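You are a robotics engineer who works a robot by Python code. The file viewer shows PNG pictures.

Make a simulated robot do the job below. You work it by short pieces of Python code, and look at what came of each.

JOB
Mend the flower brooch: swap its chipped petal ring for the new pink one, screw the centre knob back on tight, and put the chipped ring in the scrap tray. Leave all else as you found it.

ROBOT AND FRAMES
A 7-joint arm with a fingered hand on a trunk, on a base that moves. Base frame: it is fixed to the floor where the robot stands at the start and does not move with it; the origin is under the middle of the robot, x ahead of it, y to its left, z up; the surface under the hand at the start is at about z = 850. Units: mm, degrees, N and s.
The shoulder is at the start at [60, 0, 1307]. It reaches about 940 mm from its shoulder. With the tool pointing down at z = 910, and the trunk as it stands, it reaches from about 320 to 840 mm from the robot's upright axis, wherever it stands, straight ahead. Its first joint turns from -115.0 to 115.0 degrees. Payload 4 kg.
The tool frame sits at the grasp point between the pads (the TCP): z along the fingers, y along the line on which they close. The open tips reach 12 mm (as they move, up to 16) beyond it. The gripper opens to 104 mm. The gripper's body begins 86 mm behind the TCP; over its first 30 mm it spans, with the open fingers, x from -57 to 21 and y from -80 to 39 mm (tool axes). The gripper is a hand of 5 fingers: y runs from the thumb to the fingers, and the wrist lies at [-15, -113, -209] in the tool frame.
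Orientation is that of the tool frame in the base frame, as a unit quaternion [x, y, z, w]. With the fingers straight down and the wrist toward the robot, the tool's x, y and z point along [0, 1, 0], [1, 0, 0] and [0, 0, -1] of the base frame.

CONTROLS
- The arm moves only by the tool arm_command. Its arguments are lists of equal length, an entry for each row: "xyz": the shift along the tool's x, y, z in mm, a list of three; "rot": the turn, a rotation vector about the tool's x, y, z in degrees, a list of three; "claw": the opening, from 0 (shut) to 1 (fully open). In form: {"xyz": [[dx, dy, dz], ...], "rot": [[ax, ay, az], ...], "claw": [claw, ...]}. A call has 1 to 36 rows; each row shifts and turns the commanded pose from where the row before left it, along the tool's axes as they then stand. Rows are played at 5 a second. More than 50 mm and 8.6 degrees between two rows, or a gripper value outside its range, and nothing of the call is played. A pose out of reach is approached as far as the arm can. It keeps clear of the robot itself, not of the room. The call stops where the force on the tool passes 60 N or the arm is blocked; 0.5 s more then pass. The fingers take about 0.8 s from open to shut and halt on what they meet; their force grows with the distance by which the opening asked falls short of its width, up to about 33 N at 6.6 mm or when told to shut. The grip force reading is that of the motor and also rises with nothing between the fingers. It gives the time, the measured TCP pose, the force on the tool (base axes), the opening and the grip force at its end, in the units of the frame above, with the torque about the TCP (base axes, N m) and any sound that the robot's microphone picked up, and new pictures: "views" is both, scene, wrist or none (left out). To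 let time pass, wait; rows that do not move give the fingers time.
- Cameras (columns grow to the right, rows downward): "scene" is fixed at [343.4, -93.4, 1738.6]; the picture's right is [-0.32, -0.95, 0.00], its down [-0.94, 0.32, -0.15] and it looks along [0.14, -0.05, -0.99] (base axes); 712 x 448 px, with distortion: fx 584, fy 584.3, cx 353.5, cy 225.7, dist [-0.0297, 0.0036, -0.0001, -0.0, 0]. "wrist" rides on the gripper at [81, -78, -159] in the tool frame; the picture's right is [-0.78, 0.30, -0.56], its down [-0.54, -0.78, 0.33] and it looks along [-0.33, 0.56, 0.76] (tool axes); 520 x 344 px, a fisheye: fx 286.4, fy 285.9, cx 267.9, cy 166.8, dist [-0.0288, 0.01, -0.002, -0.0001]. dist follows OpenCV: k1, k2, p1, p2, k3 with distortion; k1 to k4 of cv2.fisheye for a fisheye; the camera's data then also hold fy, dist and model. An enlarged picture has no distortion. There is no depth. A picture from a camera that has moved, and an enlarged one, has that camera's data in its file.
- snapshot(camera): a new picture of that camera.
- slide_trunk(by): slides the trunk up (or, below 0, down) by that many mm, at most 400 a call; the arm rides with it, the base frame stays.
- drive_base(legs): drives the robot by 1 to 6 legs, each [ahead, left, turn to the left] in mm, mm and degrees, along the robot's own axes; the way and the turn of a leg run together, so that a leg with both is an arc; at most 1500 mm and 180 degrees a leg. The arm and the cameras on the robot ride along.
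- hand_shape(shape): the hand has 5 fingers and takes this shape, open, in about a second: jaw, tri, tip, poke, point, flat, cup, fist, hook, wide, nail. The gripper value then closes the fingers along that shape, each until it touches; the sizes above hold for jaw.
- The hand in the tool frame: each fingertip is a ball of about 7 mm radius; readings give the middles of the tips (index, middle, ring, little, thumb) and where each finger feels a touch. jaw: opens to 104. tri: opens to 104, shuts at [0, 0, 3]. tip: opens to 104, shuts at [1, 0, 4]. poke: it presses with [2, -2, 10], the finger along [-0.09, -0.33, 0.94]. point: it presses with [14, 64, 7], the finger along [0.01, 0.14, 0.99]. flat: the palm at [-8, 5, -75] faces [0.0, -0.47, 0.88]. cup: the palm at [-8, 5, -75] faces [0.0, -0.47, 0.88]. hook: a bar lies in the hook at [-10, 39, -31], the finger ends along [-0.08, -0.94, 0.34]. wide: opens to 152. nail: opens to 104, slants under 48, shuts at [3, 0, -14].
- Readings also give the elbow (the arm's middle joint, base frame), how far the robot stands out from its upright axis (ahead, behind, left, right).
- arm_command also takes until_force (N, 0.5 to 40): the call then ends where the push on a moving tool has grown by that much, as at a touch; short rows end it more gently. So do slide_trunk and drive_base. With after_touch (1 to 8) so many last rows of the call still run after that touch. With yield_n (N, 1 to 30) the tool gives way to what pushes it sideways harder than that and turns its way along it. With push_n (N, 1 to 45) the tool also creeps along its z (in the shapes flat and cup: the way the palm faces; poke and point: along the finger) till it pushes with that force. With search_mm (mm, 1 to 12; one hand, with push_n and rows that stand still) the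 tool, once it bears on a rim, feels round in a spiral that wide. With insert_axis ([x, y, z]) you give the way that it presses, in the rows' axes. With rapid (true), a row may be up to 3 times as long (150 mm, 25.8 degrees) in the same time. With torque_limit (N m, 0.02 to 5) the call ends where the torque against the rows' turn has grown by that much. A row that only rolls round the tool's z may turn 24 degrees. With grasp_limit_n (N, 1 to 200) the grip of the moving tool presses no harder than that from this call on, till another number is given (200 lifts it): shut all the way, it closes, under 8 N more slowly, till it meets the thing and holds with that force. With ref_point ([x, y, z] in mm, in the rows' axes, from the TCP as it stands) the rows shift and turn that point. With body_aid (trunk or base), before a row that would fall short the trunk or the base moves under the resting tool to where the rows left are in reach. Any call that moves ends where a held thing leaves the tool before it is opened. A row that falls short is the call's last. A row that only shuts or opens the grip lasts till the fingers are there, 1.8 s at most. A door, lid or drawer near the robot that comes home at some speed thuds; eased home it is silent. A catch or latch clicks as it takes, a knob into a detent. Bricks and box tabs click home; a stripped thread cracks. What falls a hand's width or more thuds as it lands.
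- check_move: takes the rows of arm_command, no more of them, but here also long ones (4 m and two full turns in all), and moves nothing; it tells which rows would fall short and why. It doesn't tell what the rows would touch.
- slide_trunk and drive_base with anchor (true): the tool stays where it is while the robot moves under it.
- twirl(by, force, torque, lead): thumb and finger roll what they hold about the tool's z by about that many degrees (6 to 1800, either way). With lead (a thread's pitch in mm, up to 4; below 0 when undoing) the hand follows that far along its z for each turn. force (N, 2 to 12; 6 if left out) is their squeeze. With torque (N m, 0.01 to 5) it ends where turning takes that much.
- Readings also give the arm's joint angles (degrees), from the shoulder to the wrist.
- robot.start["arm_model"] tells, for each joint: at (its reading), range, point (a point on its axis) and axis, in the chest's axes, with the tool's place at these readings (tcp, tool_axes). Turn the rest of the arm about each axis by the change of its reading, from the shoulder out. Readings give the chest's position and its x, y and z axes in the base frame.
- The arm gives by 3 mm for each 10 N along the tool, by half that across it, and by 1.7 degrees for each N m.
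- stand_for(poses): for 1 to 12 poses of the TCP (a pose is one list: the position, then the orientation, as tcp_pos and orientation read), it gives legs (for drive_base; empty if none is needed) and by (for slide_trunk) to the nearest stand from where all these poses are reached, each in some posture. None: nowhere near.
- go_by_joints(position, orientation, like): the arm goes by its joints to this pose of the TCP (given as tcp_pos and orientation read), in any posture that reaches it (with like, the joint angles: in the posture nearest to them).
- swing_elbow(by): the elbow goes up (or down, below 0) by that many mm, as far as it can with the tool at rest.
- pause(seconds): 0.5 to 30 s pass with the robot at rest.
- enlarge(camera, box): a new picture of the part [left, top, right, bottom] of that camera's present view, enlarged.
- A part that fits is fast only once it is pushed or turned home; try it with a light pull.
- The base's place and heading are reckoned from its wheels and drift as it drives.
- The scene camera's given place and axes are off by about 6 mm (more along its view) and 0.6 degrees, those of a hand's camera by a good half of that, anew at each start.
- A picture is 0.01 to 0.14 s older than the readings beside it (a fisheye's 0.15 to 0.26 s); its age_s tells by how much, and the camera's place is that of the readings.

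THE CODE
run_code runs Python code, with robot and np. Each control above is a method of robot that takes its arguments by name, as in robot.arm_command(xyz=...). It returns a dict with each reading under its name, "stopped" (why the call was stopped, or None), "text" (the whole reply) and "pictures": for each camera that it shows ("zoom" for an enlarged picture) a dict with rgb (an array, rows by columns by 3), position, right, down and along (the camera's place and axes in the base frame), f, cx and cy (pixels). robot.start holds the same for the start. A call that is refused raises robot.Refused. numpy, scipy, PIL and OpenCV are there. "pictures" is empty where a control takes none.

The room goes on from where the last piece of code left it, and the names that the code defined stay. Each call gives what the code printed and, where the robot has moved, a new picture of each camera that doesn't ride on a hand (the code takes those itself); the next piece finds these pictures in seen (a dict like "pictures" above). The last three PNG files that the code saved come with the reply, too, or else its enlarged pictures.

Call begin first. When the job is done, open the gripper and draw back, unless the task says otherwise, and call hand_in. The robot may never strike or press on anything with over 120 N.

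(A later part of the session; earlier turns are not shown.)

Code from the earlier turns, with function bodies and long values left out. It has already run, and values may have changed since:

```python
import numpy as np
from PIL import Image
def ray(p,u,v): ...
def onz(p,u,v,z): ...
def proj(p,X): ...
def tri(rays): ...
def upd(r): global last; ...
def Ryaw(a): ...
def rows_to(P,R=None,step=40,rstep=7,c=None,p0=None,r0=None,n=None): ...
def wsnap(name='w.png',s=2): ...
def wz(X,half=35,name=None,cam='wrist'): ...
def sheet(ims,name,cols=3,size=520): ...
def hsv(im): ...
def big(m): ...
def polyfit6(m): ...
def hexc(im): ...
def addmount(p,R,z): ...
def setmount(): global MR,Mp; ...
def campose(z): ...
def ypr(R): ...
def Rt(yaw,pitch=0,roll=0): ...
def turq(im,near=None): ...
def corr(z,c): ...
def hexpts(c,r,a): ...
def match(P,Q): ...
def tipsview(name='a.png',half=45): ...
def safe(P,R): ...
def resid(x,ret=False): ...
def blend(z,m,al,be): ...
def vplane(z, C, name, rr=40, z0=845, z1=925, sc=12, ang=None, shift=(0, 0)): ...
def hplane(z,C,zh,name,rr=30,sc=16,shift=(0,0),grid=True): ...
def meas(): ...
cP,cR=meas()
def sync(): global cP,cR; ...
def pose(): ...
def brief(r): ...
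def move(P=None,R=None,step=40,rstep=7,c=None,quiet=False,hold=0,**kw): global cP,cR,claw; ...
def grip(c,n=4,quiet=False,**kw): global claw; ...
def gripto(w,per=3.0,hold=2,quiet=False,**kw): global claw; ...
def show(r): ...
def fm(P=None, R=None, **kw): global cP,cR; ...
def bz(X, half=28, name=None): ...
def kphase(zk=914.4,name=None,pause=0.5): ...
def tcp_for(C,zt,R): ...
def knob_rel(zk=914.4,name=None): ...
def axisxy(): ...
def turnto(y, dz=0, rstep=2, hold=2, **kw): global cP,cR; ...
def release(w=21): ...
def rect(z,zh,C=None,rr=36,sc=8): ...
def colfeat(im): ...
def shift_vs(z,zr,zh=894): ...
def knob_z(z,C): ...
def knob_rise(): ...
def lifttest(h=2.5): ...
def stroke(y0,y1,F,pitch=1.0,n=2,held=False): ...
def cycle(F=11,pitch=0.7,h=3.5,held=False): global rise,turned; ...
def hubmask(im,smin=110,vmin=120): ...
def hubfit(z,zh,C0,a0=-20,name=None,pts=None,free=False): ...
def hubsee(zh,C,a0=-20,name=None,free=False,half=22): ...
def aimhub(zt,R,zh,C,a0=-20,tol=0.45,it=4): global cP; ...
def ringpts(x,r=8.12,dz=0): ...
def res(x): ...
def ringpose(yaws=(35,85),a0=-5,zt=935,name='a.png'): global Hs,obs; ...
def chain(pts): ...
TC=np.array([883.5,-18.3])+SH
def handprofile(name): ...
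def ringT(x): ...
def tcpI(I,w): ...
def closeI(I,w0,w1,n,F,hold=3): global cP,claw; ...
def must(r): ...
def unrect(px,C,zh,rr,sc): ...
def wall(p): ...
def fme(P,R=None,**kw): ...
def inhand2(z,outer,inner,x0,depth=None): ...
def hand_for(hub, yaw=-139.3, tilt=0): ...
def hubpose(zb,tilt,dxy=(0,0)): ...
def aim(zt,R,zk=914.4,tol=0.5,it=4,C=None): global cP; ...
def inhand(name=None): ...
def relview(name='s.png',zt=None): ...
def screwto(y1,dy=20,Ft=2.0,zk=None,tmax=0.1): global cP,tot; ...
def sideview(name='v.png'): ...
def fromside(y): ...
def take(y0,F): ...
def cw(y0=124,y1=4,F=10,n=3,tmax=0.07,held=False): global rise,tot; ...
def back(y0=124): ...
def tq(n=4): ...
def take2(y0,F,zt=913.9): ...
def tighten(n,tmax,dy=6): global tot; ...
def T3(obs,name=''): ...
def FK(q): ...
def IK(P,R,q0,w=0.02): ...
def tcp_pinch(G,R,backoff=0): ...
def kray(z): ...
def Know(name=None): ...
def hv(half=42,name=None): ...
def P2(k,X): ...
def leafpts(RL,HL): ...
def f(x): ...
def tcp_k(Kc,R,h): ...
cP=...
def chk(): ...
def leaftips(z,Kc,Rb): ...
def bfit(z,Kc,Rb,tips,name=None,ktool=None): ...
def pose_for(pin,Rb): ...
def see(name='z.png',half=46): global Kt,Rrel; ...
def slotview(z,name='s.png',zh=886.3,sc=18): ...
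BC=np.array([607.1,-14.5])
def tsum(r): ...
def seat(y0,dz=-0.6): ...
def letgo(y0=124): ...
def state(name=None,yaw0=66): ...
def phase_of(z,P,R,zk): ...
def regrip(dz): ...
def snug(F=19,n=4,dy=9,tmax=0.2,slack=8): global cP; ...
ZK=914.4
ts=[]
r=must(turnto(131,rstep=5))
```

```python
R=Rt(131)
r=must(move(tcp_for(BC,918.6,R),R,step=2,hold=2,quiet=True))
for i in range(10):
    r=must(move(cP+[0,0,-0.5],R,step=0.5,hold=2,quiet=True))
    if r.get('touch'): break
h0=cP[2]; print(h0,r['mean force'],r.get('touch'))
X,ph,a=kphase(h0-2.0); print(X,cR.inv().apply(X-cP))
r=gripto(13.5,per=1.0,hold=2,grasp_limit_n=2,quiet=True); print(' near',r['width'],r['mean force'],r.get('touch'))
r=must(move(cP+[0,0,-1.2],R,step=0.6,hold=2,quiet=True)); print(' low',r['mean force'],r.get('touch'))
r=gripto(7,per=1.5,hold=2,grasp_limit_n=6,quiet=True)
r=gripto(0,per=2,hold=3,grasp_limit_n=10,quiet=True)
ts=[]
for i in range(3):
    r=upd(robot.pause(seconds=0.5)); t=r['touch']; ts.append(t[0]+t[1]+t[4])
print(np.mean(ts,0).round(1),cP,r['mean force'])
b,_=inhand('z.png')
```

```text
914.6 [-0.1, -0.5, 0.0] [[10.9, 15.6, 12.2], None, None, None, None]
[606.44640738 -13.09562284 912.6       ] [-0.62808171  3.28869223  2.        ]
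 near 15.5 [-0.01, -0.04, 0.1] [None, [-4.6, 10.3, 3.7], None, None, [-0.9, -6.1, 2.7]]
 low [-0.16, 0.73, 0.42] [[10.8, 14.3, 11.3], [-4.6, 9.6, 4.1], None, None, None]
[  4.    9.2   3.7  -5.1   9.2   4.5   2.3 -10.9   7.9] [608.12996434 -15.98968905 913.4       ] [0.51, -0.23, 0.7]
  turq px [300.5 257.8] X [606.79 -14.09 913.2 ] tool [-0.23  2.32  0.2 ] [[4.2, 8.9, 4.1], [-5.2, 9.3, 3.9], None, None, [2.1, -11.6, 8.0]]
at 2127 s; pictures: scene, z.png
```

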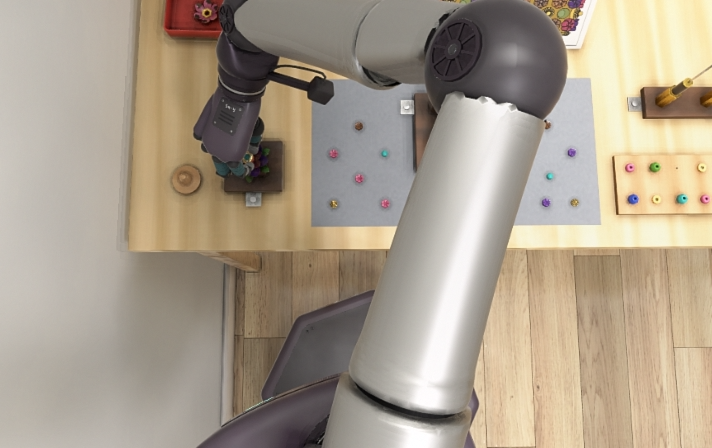

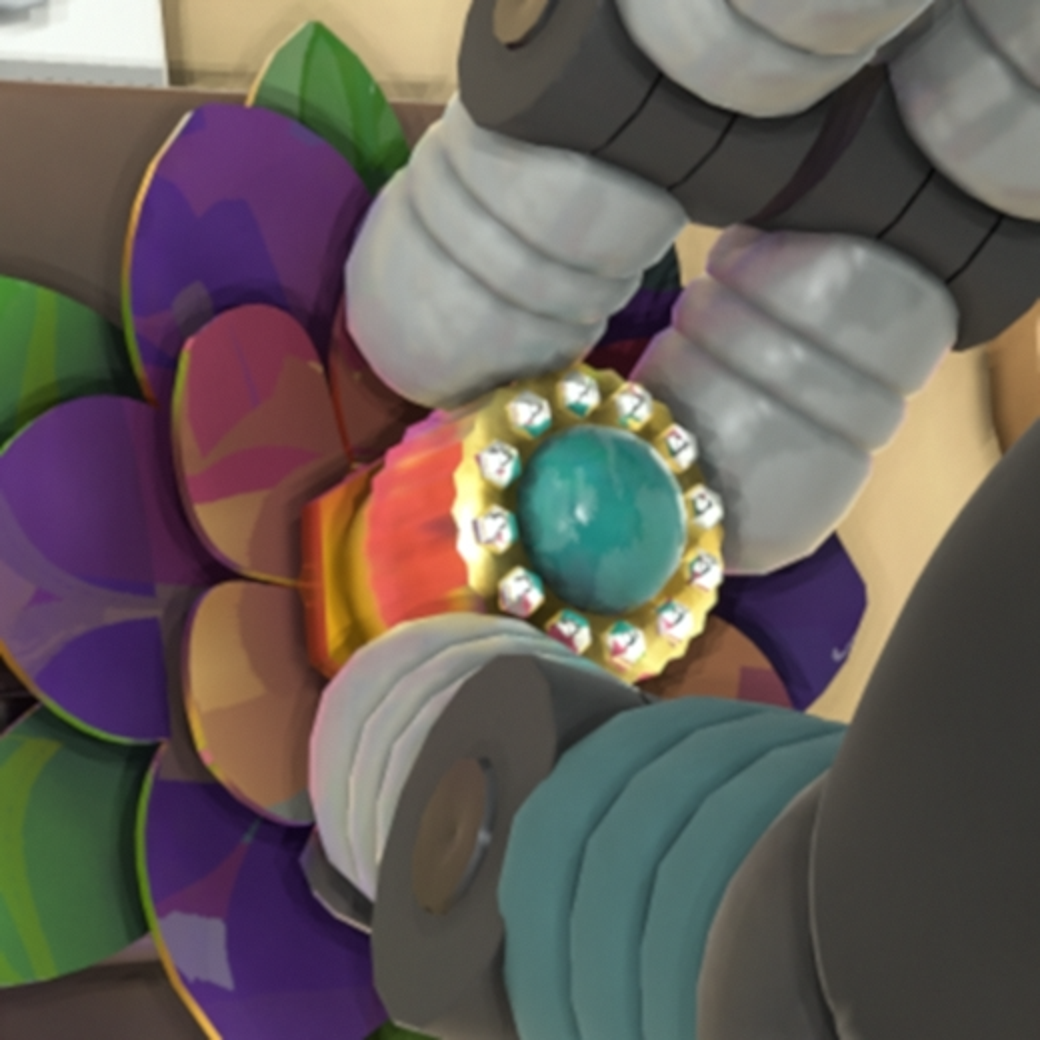

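```python
r=gripto(8,per=2,hold=2,grasp_limit_n=2,quiet=True); r=gripto(14.5,per=1,hold=2,quiet=True)
r=must(turnto(137,dz=1.0,rstep=1.5,hold=2)); print(' moved',r['mean force'],r.get('touch'))
r=gripto(7,per=1.5,hold=2,grasp_limit_n=6,quiet=True)
r=gripto(0,per=2,hold=3,grasp_limit_n=10,quiet=True)
ts=[]
for i in range(3):
    r=upd(robot.pause(seconds=0.5)); t=r['touch']; ts.append(t[0]+t[1]+t[4])
m=np.mean(ts,0); print(m.round(1),cP,r['mean force'])
b,_=inhand('z.png')
```

```text
moved [-0.04, 0.05, 0.18] [None, [-4.7, 9.1, 2.7], None, None, [-0.9, -7.6, 2.4]]
[ 5.1  8.   2.8 -4.8  9.   4.  -1.  -5.8  2. ] [608.28003699 -15.87386779 914.4       ] [-0.08, 0.74, -0.16]
  turq px [297.3 262. ] X [607.05 -14.67 914.2 ] tool [-0.04  1.72  0.2 ] [[4.9, 7.2, 3.6], [-5.4, 8.8, 4.1], None, None, [-1.5, -7.1, 1.2]]
at 2137 s; pictures: scene, z.png
```

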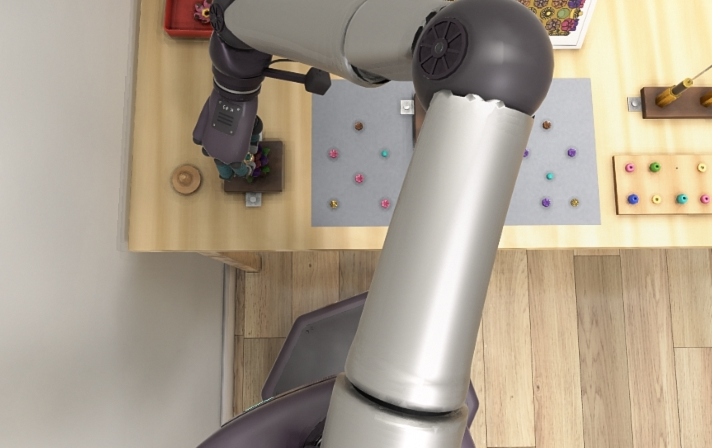

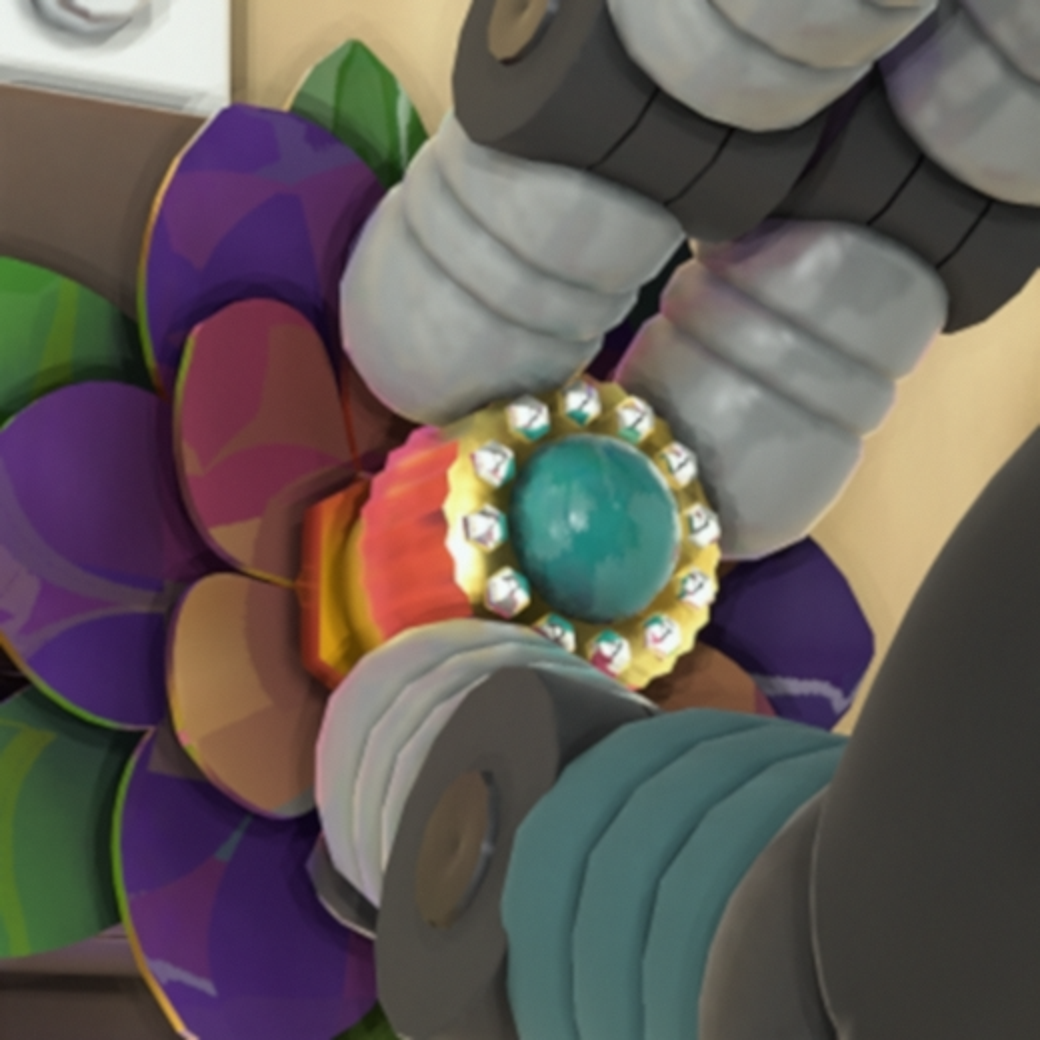

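```python
r=must(move(cP+[0,0,-0.3],step=0.3,hold=2,quiet=True))
rec=snug(n=4,slack=8)
```

```text
137.0 [607.1 -15.  914.4] ph 16.1 T [0.03, 0.0, -0.03] F [-0.11, 0.59, -0.15] g 7.3 [[5.5, 7.6, 3.9], [-5.2, 8.6, 3.7], None, None, [-1.5, -7.3, 2.1]] None 
   129.0 [607.4 -14.4 914.4] ph 15.1 T [-0.01, 0.0, 0.01] F [-0.17, 1.17, 2.02] g 10.9 [[4.0, 8.3, 3.1], [-6.5, 9.2, 4.6], None, None, [-0.7, -7.9, 4.6]] None 
   120.0 [607.6 -14.2 914.4] ph 13.5 T [0.02, 0.03, 0.09] F [-1.59, -0.23, -0.05] g 18.8 [[4.5, 7.1, 2.7], [-8.0, 8.3, 3.4], None, None, [-2.4, -5.4, 2.4]] None 
   111.0 [607.4 -13.9 914.4] ph 12.4 T [-0.03, -0.01, 0.09] F [-1.31, -0.14, 0.87] g 19.1 [[5.1, 7.1, 3.1], [-6.8, 8.8, 3.4], None, None, [-1.3, -5.5, 1.0]] None 
   102.0 [607.9 -13.6 914.4] ph 10.4 T [-0.01, 0.05, 0.14] F [-2.24, -0.56, 2.11] g 19.2 [[6.3, 7.1, 2.7], [-6.2, 9.6, 4.4], None, None, [-1.9, -6.2, 3.1]] None 
   93.0 [607.1 -14.4 914.4] ph 7.7 T [-0.08, 0.0, 0.19] F [-1.44, 1.42, 2.08] g 18.9 [[3.7, 5.4, 4.1], [-5.8, 8.7, 2.3], None, None, [8.3, -11.0, 9.1]] None 
   93.0 [608.1 -15.3 914.4] ph 8.5 T [0.03, 0.0, 0.04] F [-1.76, 0.79, 1.66] g 0.1 [[7.0, 9.8, 7.5], [-5.9, 10.1, 4.2], None, None, None] None
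at 2149 s; pictures: scene, s.png
```

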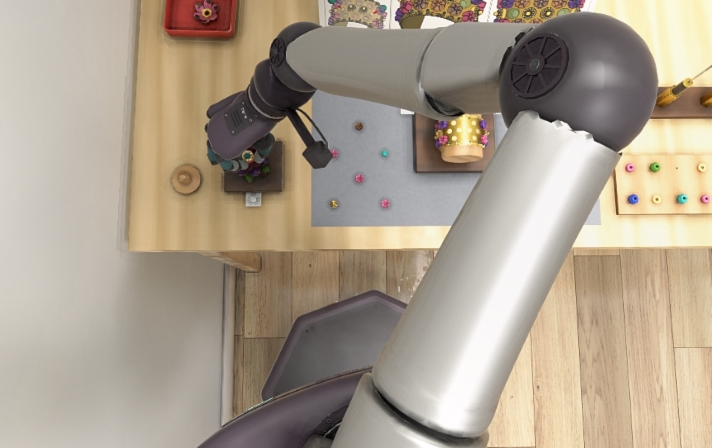

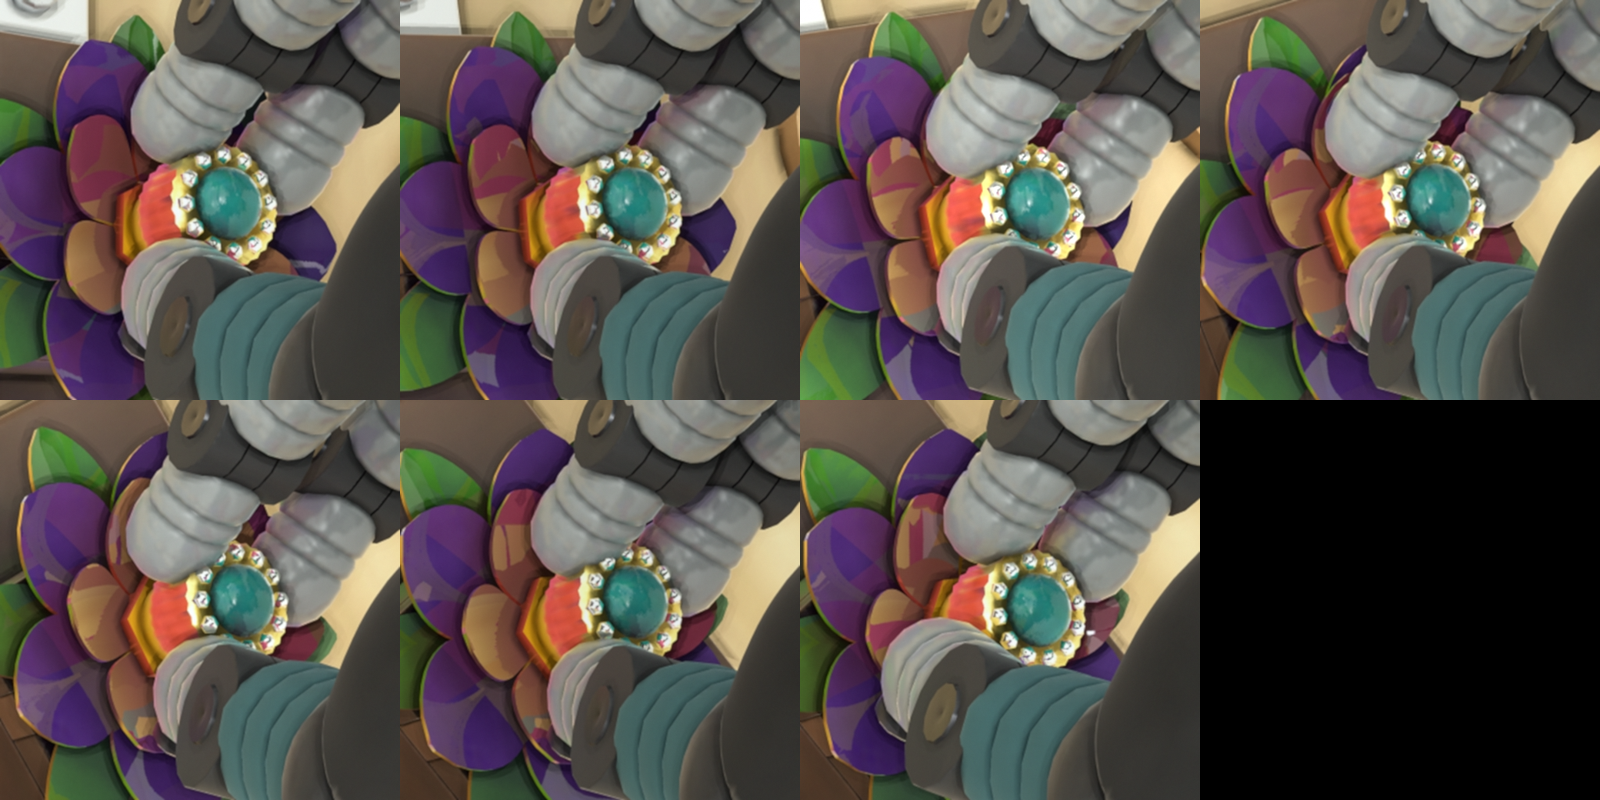

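```python
r=gripto(19,per=1.0,hold=3)
r=must(move(cP+[0,0,3],step=1,hold=2,quiet=True)); show(r)
r=must(move([cP[0],cP[1],930],step=2,hold=2,quiet=True)); show(r)
r=must(turnto(131,rstep=5))
Kn,Rn,rel6=state('z.png',71)
```

```text
t 2150.6 c 19.0 w 20.5 g 0.1 I [6.8, 13.6, 2.6] T [6.0, -15.2, 2.6] F [-0.82, 0.28, 1.07] T [0.02, -0.04, 0.01] {'touch': [[6.7, 10.1, 6.1], [-6.3, 10.2, 3.6], None, None, None]} None
t 2151.7 c 19.0 w 19.2 g 0.1 I [5.2, 12.3, 3.4] T [6.0, -15.2, 2.6] F [0.02, 0.13, 0.18] T [0.02, 0.02, -0.01] {'touch': [[5.6, 9.1, 6.8], None, None, None, None]} None
t 2153.8 c 19.0 w 18.3 g 0.1 I [9.2, 16.2, 4.1] T [0.9, -16.9, 3.4] F [0.05, 0.11, -0.05] T [-0.03, -0.03, 0.01] {} None
  K [607.5  -14.5  914.35] ypr [71.4 -1.2 -0.6] tool [-0.5   1.53 15.65] rms 0.73 [2, 3, 4, 5]
  K [607.5  -14.5  914.35] ypr [71.4 -1.2 -0.6] tool [-0.5   1.53 15.65] rms 0.73 [2, 3, 4, 5]
  phase 10.1 brooch yaw 71.4 relative 28.7
at 2157 s; pictures: scene, z.png
```

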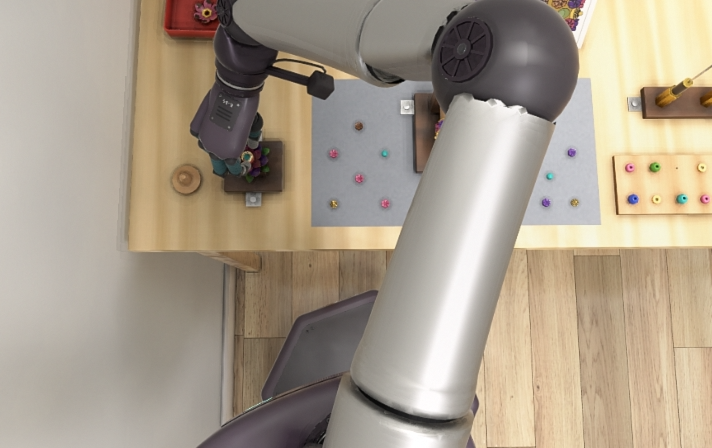

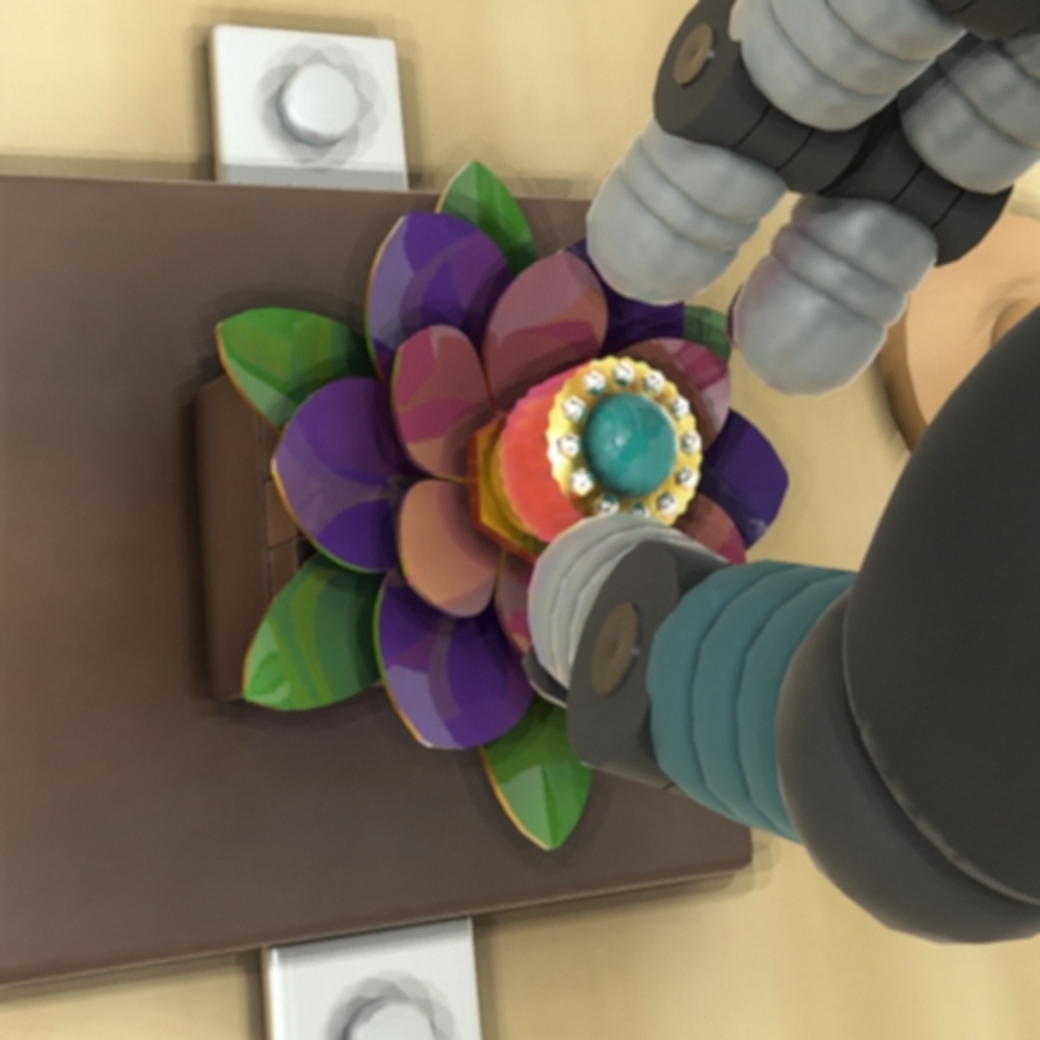

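```python
fme([cP[0],cP[1],970],step=8,quiet=True)
fme([598,-18,990],Rt(80),step=12,rstep=5,quiet=True)
fme([590,-20,1000],Rt(30),step=12,rstep=5,quiet=True)
gripto(8,per=2,hold=2,grasp_limit_n=3,quiet=True)
fme([560,-20,1000],Rt(30,-25),step=12,rstep=5,quiet=True)
fme([535,-20,958],Rt(30,-58),step=8,rstep=4)
upd(robot.pause(seconds=0.5))
z=bz([BC[0],BC[1],898],32,'z.png'); vplane(z,BC,'v.png',rr=30,z0=875,z1=920,sc=18)
```

```text
joints [36.6, 68.8, 48.8, 86.0, -19.7, 66.9, -120.1] elbow [450.2, -238.9, 1386.8] wall 450
    joints [49.1, 58.1, 48.0, 106.9, -4.3, 31.3, -93.2] elbow [381.8, -273.1, 1443.6] wall 504
    joints [46.6, 46.8, 44.0, 126.1, 16.1, -10.2, -66.8] elbow [364.3, -231.4, 1497.8] wall 470
    joints [79.5, 79.1, 54.9, 137.1, -19.2, -26.0, -75.4] elbow [251.1, -388.8, 1324.9] wall 655
t 2171.5 cmd [535. -20. 958.] [ 30. -58.   0.] err [-0.3 -0.9  0.7] [ 0.   0.1 -0.3] F [-0.13, 0.08, 0.01] T [-0.01, 0.02, 0.0] w 8.2 g 0.0 stop None
    joints [83.2, 97.8, 27.4, 123.7, -97.5, -56.8, -32.8] elbow [229.2, -392.8, 1199.6] wall 665
elev 15.9 azim 5.1
at 2172 s; pictures: scene, z.png, v.png
```

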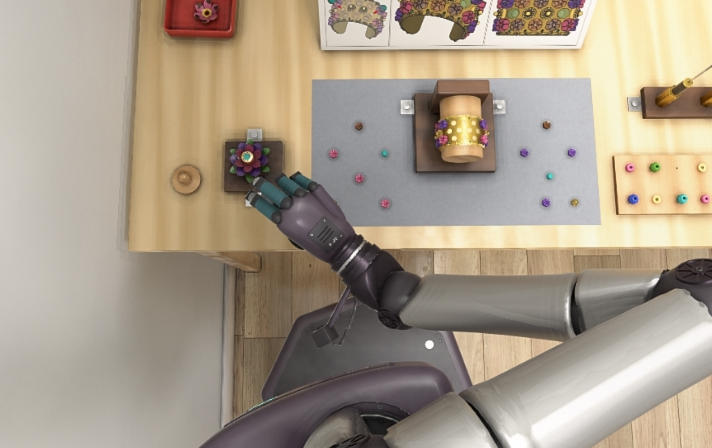

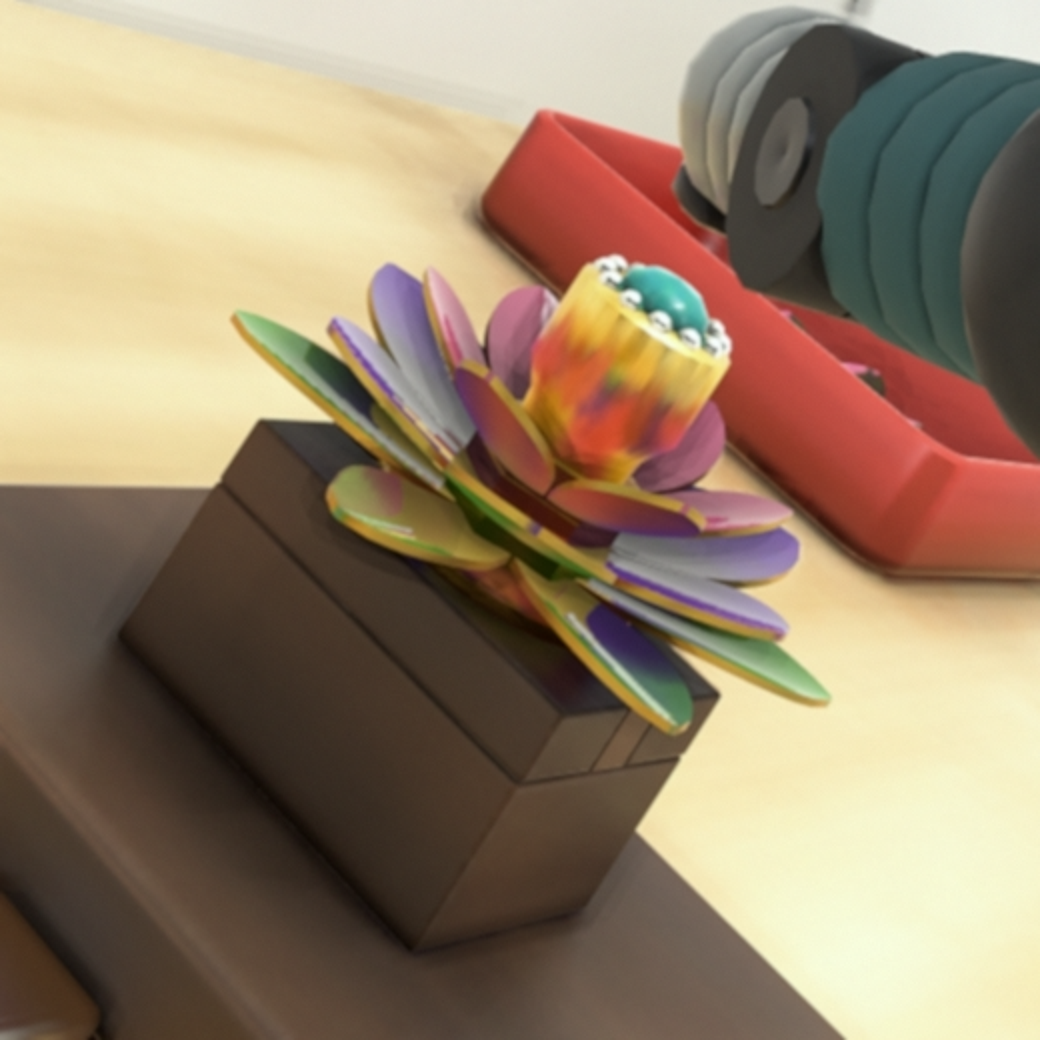

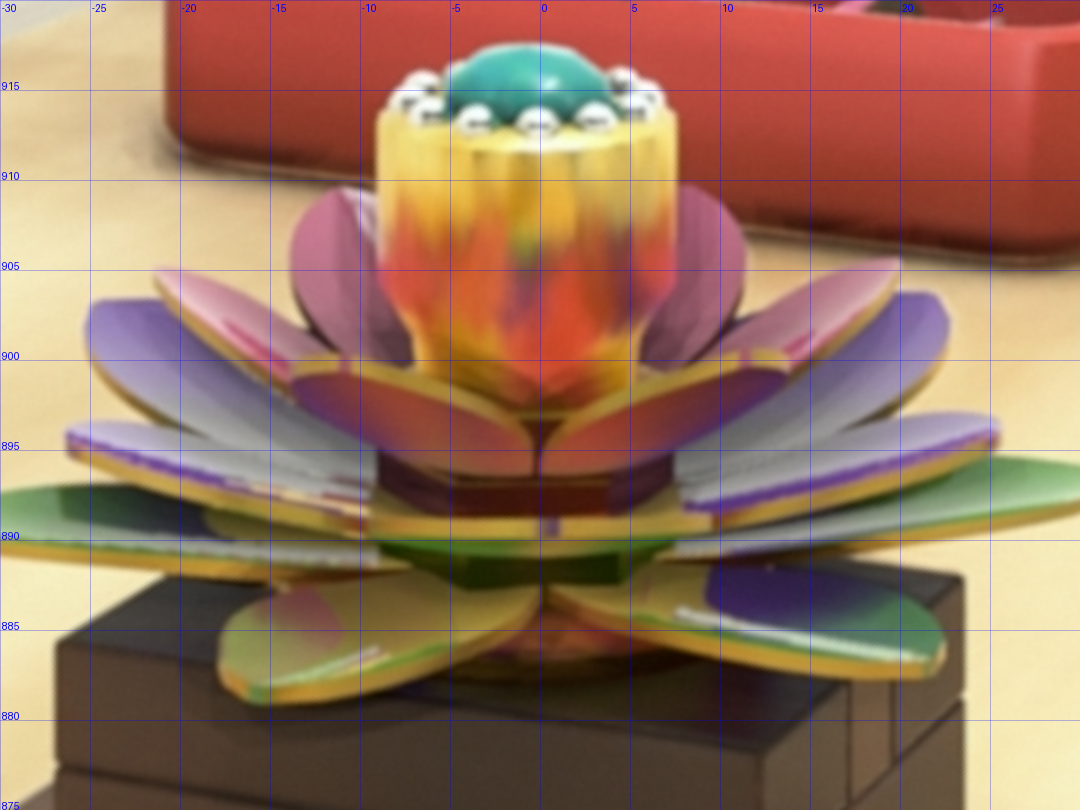

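```python
fme([520,-40,1030],Rt(30,-45),step=10,rstep=4,quiet=True)
fme([470,-70,1080],Rt(30,-45),step=10,rstep=4)
r=gripto(104,per=8,hold=3,grasp_limit_n=200)
upd(robot.pause(seconds=1.5))
za=wz([BC[0],BC[1]+30,885],50,'f1.png',cam='scene')
zb=wz([TC[0],TC[1],860],26,'f2.png',cam='scene')
p=robot.snapshot(camera='scene')['pictures']['scene']; Image.fromarray(p['rgb']).resize((1424,896),Image.BICUBIC).save('f3.png')
```

```text
joints [84.9, 86.6, 31.3, 133.3, -88.0, -50.6, -34.1] elbow [222.2, -399.6, 1270.5] wall 674
t 2173.7 cmd [ 470.  -70. 1080.] [ 30. -45.   0.] err [ 57.4  38.8 -82.3] [-0.4 -6.   0.2] F [-0.1, -0.8, 0.1] T [0.01, 0.0, 0.04] w 8.2 g 0.2 stop None
    joints [84.9, 86.6, 31.3, 133.3, -88.0, -50.6, -34.0] elbow [222.2, -399.6, 1270.5] wall 674
t 2179.7 c 104.0 w 103.8 g 0.1 I [9.3, 58.9, 2.9] T [-0.1, -59.1, 2.7] F [-0.03, 0.06, 0.01] T [0.0, 0.02, -0.01] {} None
at 2181 s; pictures: scene, f1.png, f2.png, f3.png
```

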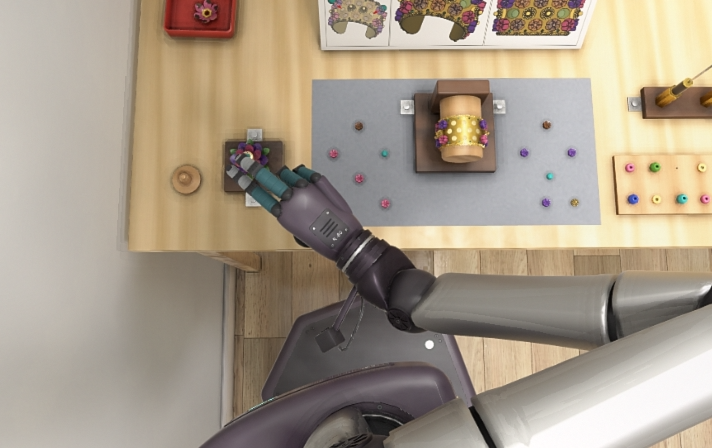

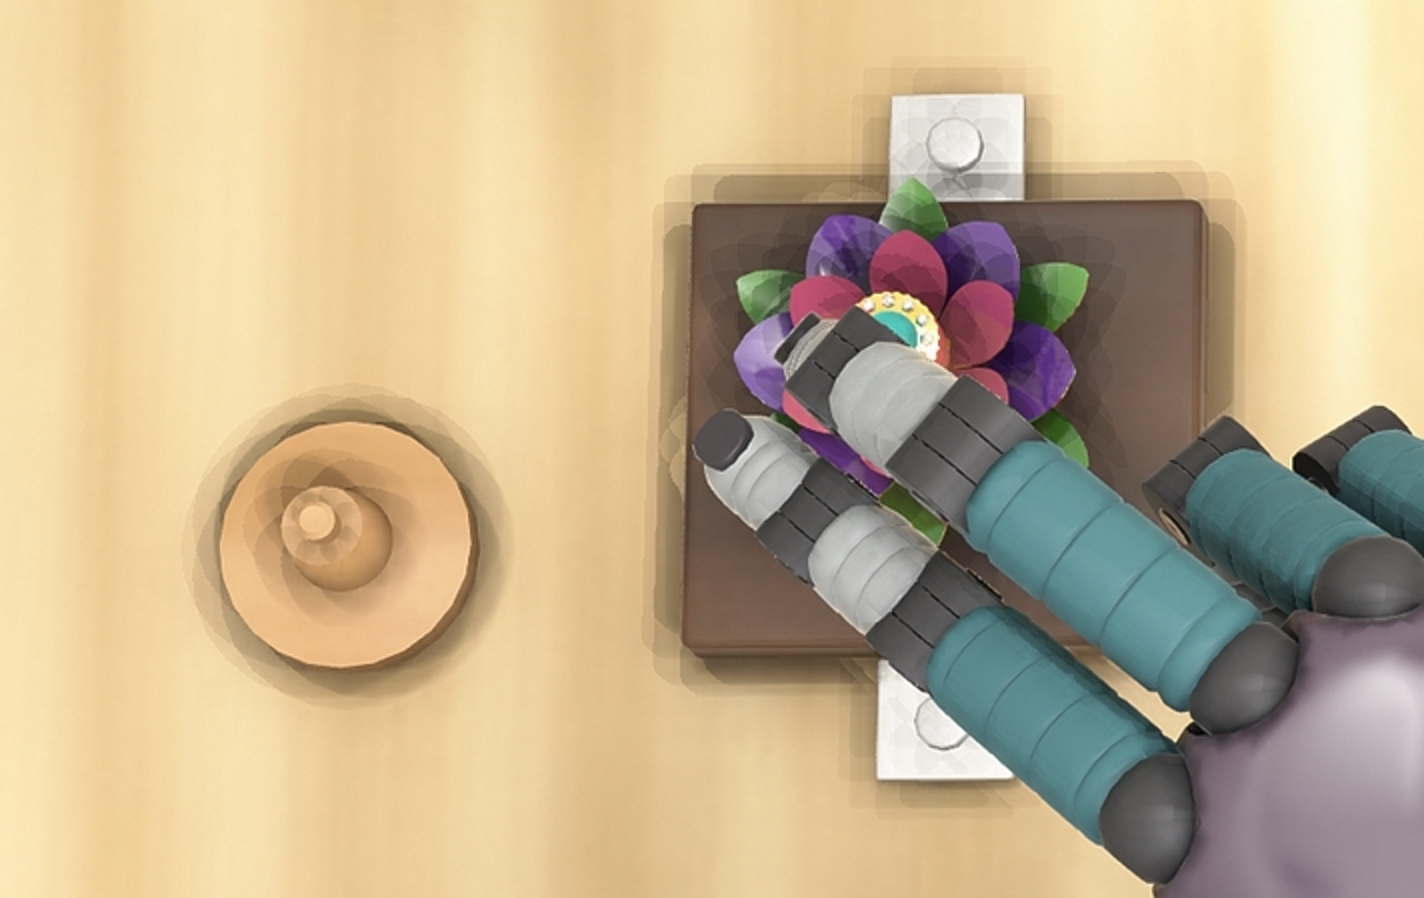

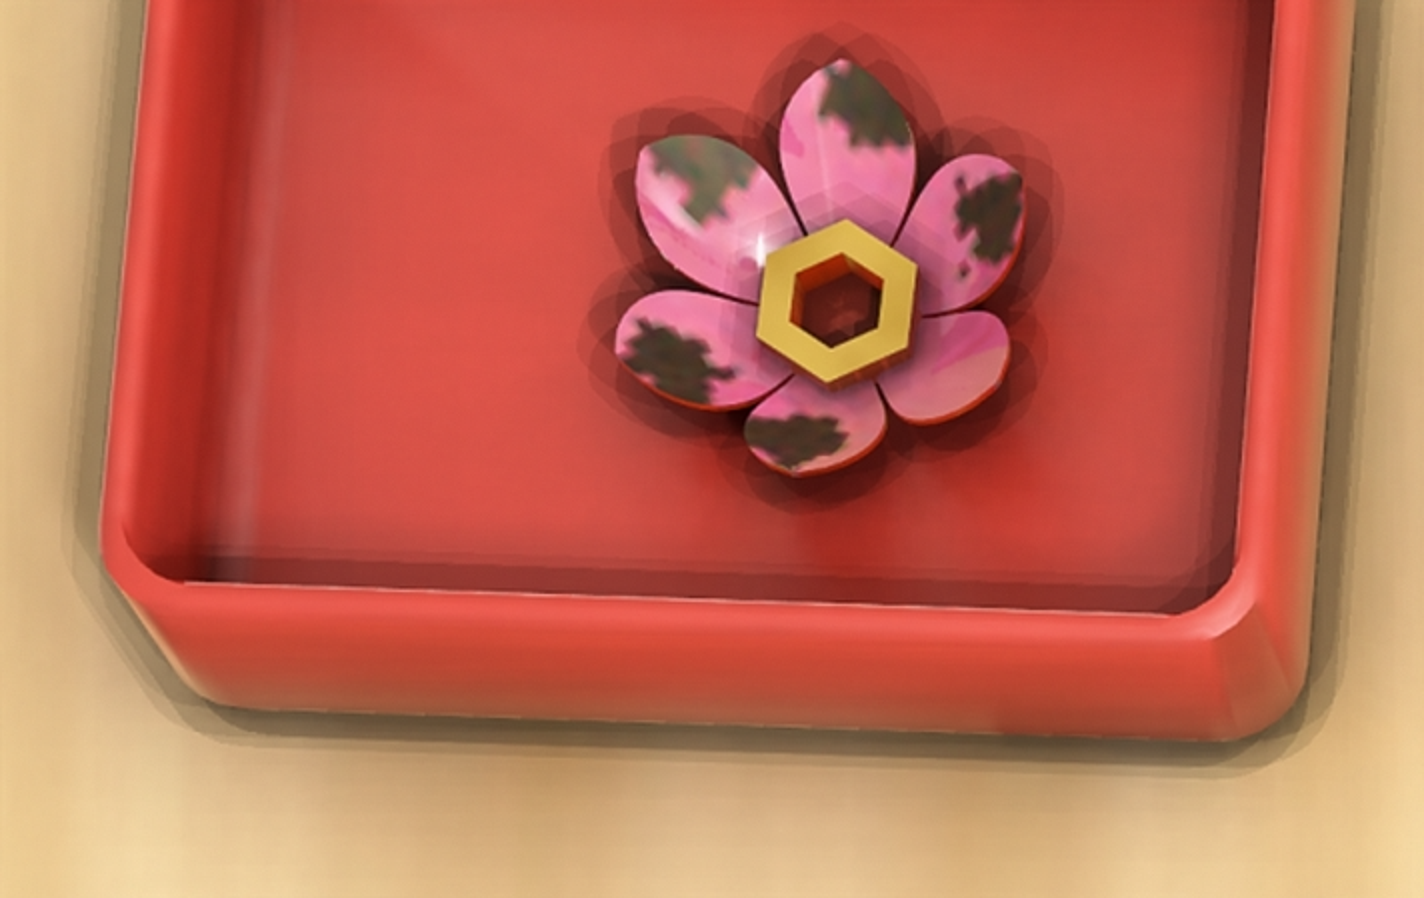

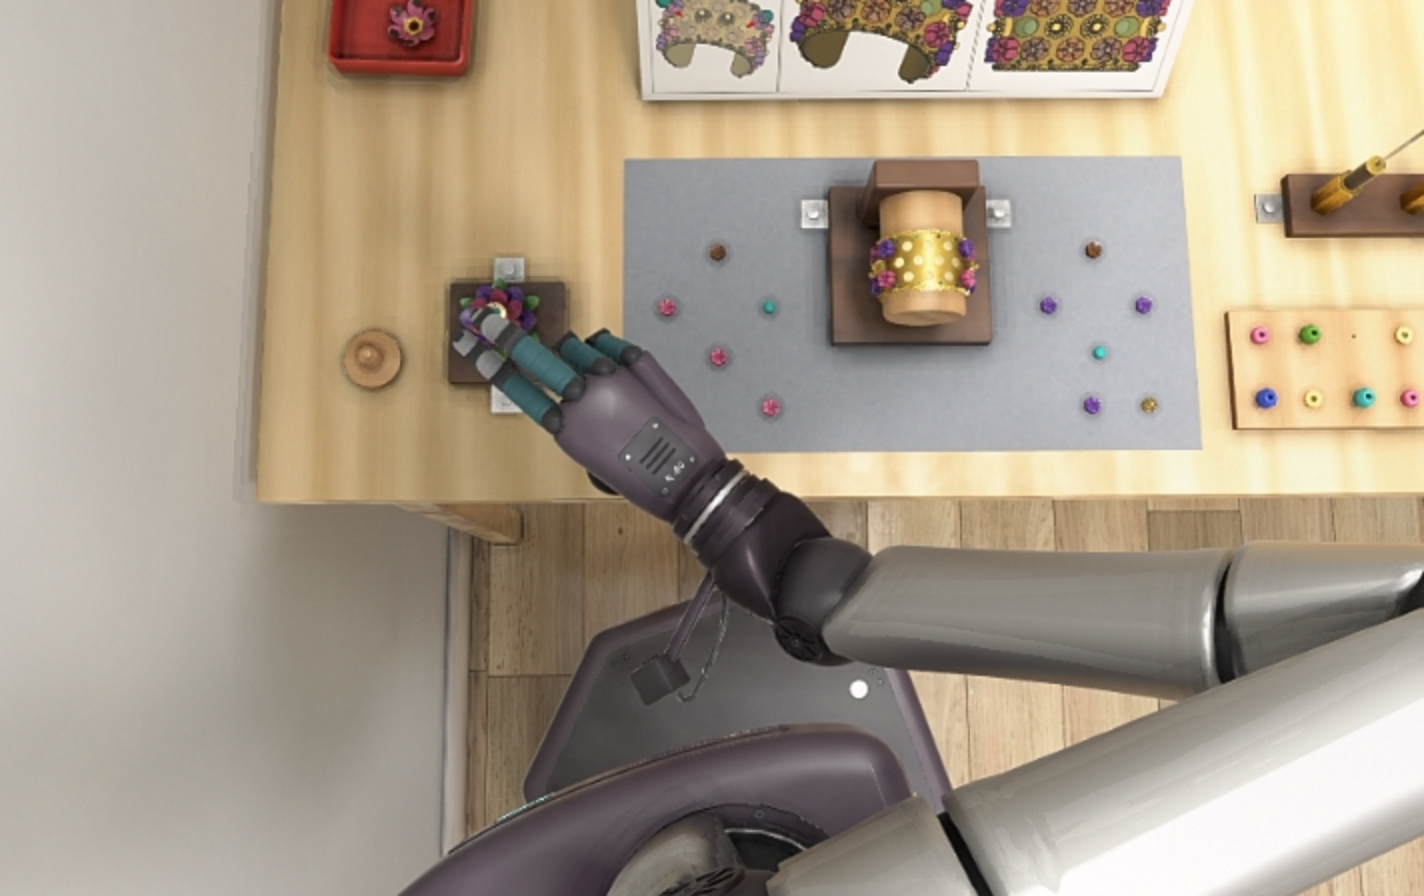

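```python
r=upd(robot.slide_trunk(by=100)); print(r['tcp_pos'],r['stopped'],r['contact_force'],r['width']); sync()
r=move([cP[0]+30,cP[1]-110,cP[2]],Rt(30,-30),step=10,rstep=4,hold=2); print(r['tcp_pos'])
upd(robot.pause(seconds=1.0))
za=wz([BC[0],BC[1]+30,885],45,'f1.png',cam='scene')
```

```text
[526.8, -29.3, 1096.1] None [-0.1, 0.3, 0.3] 103.8
t 2186.1 cmd [ 557.2 -139.4 1096.2] [ 30. -30.  -0.] err [ 0.1 -1.3  0.2] [ 0.2  0.1 -0.3] F [0.47, -0.21, -0.05] T [0.02, 0.0, -0.04] w 103.8 g 0.1 stop None
[556.9, -140.9, 1096.7]
at 2187 s; pictures: scene, f1.png
```

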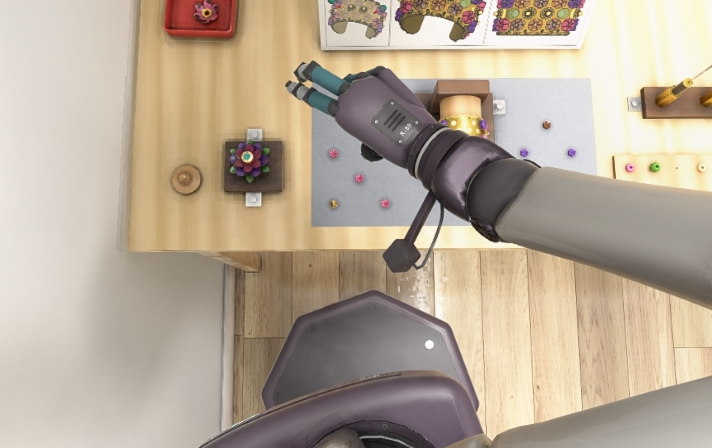

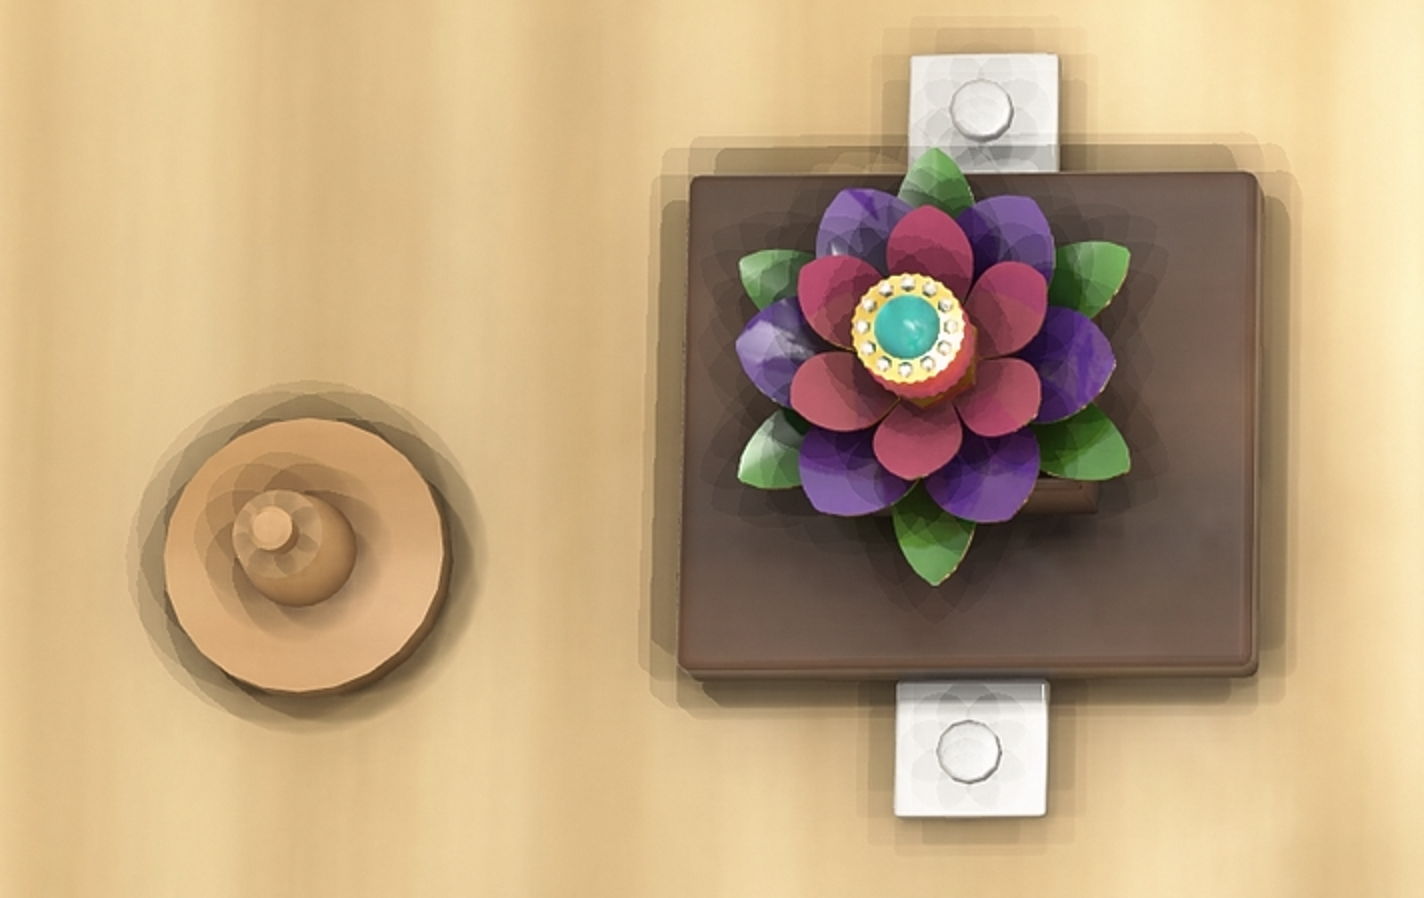

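Request:
hand_in()

```text
Handed in.
```

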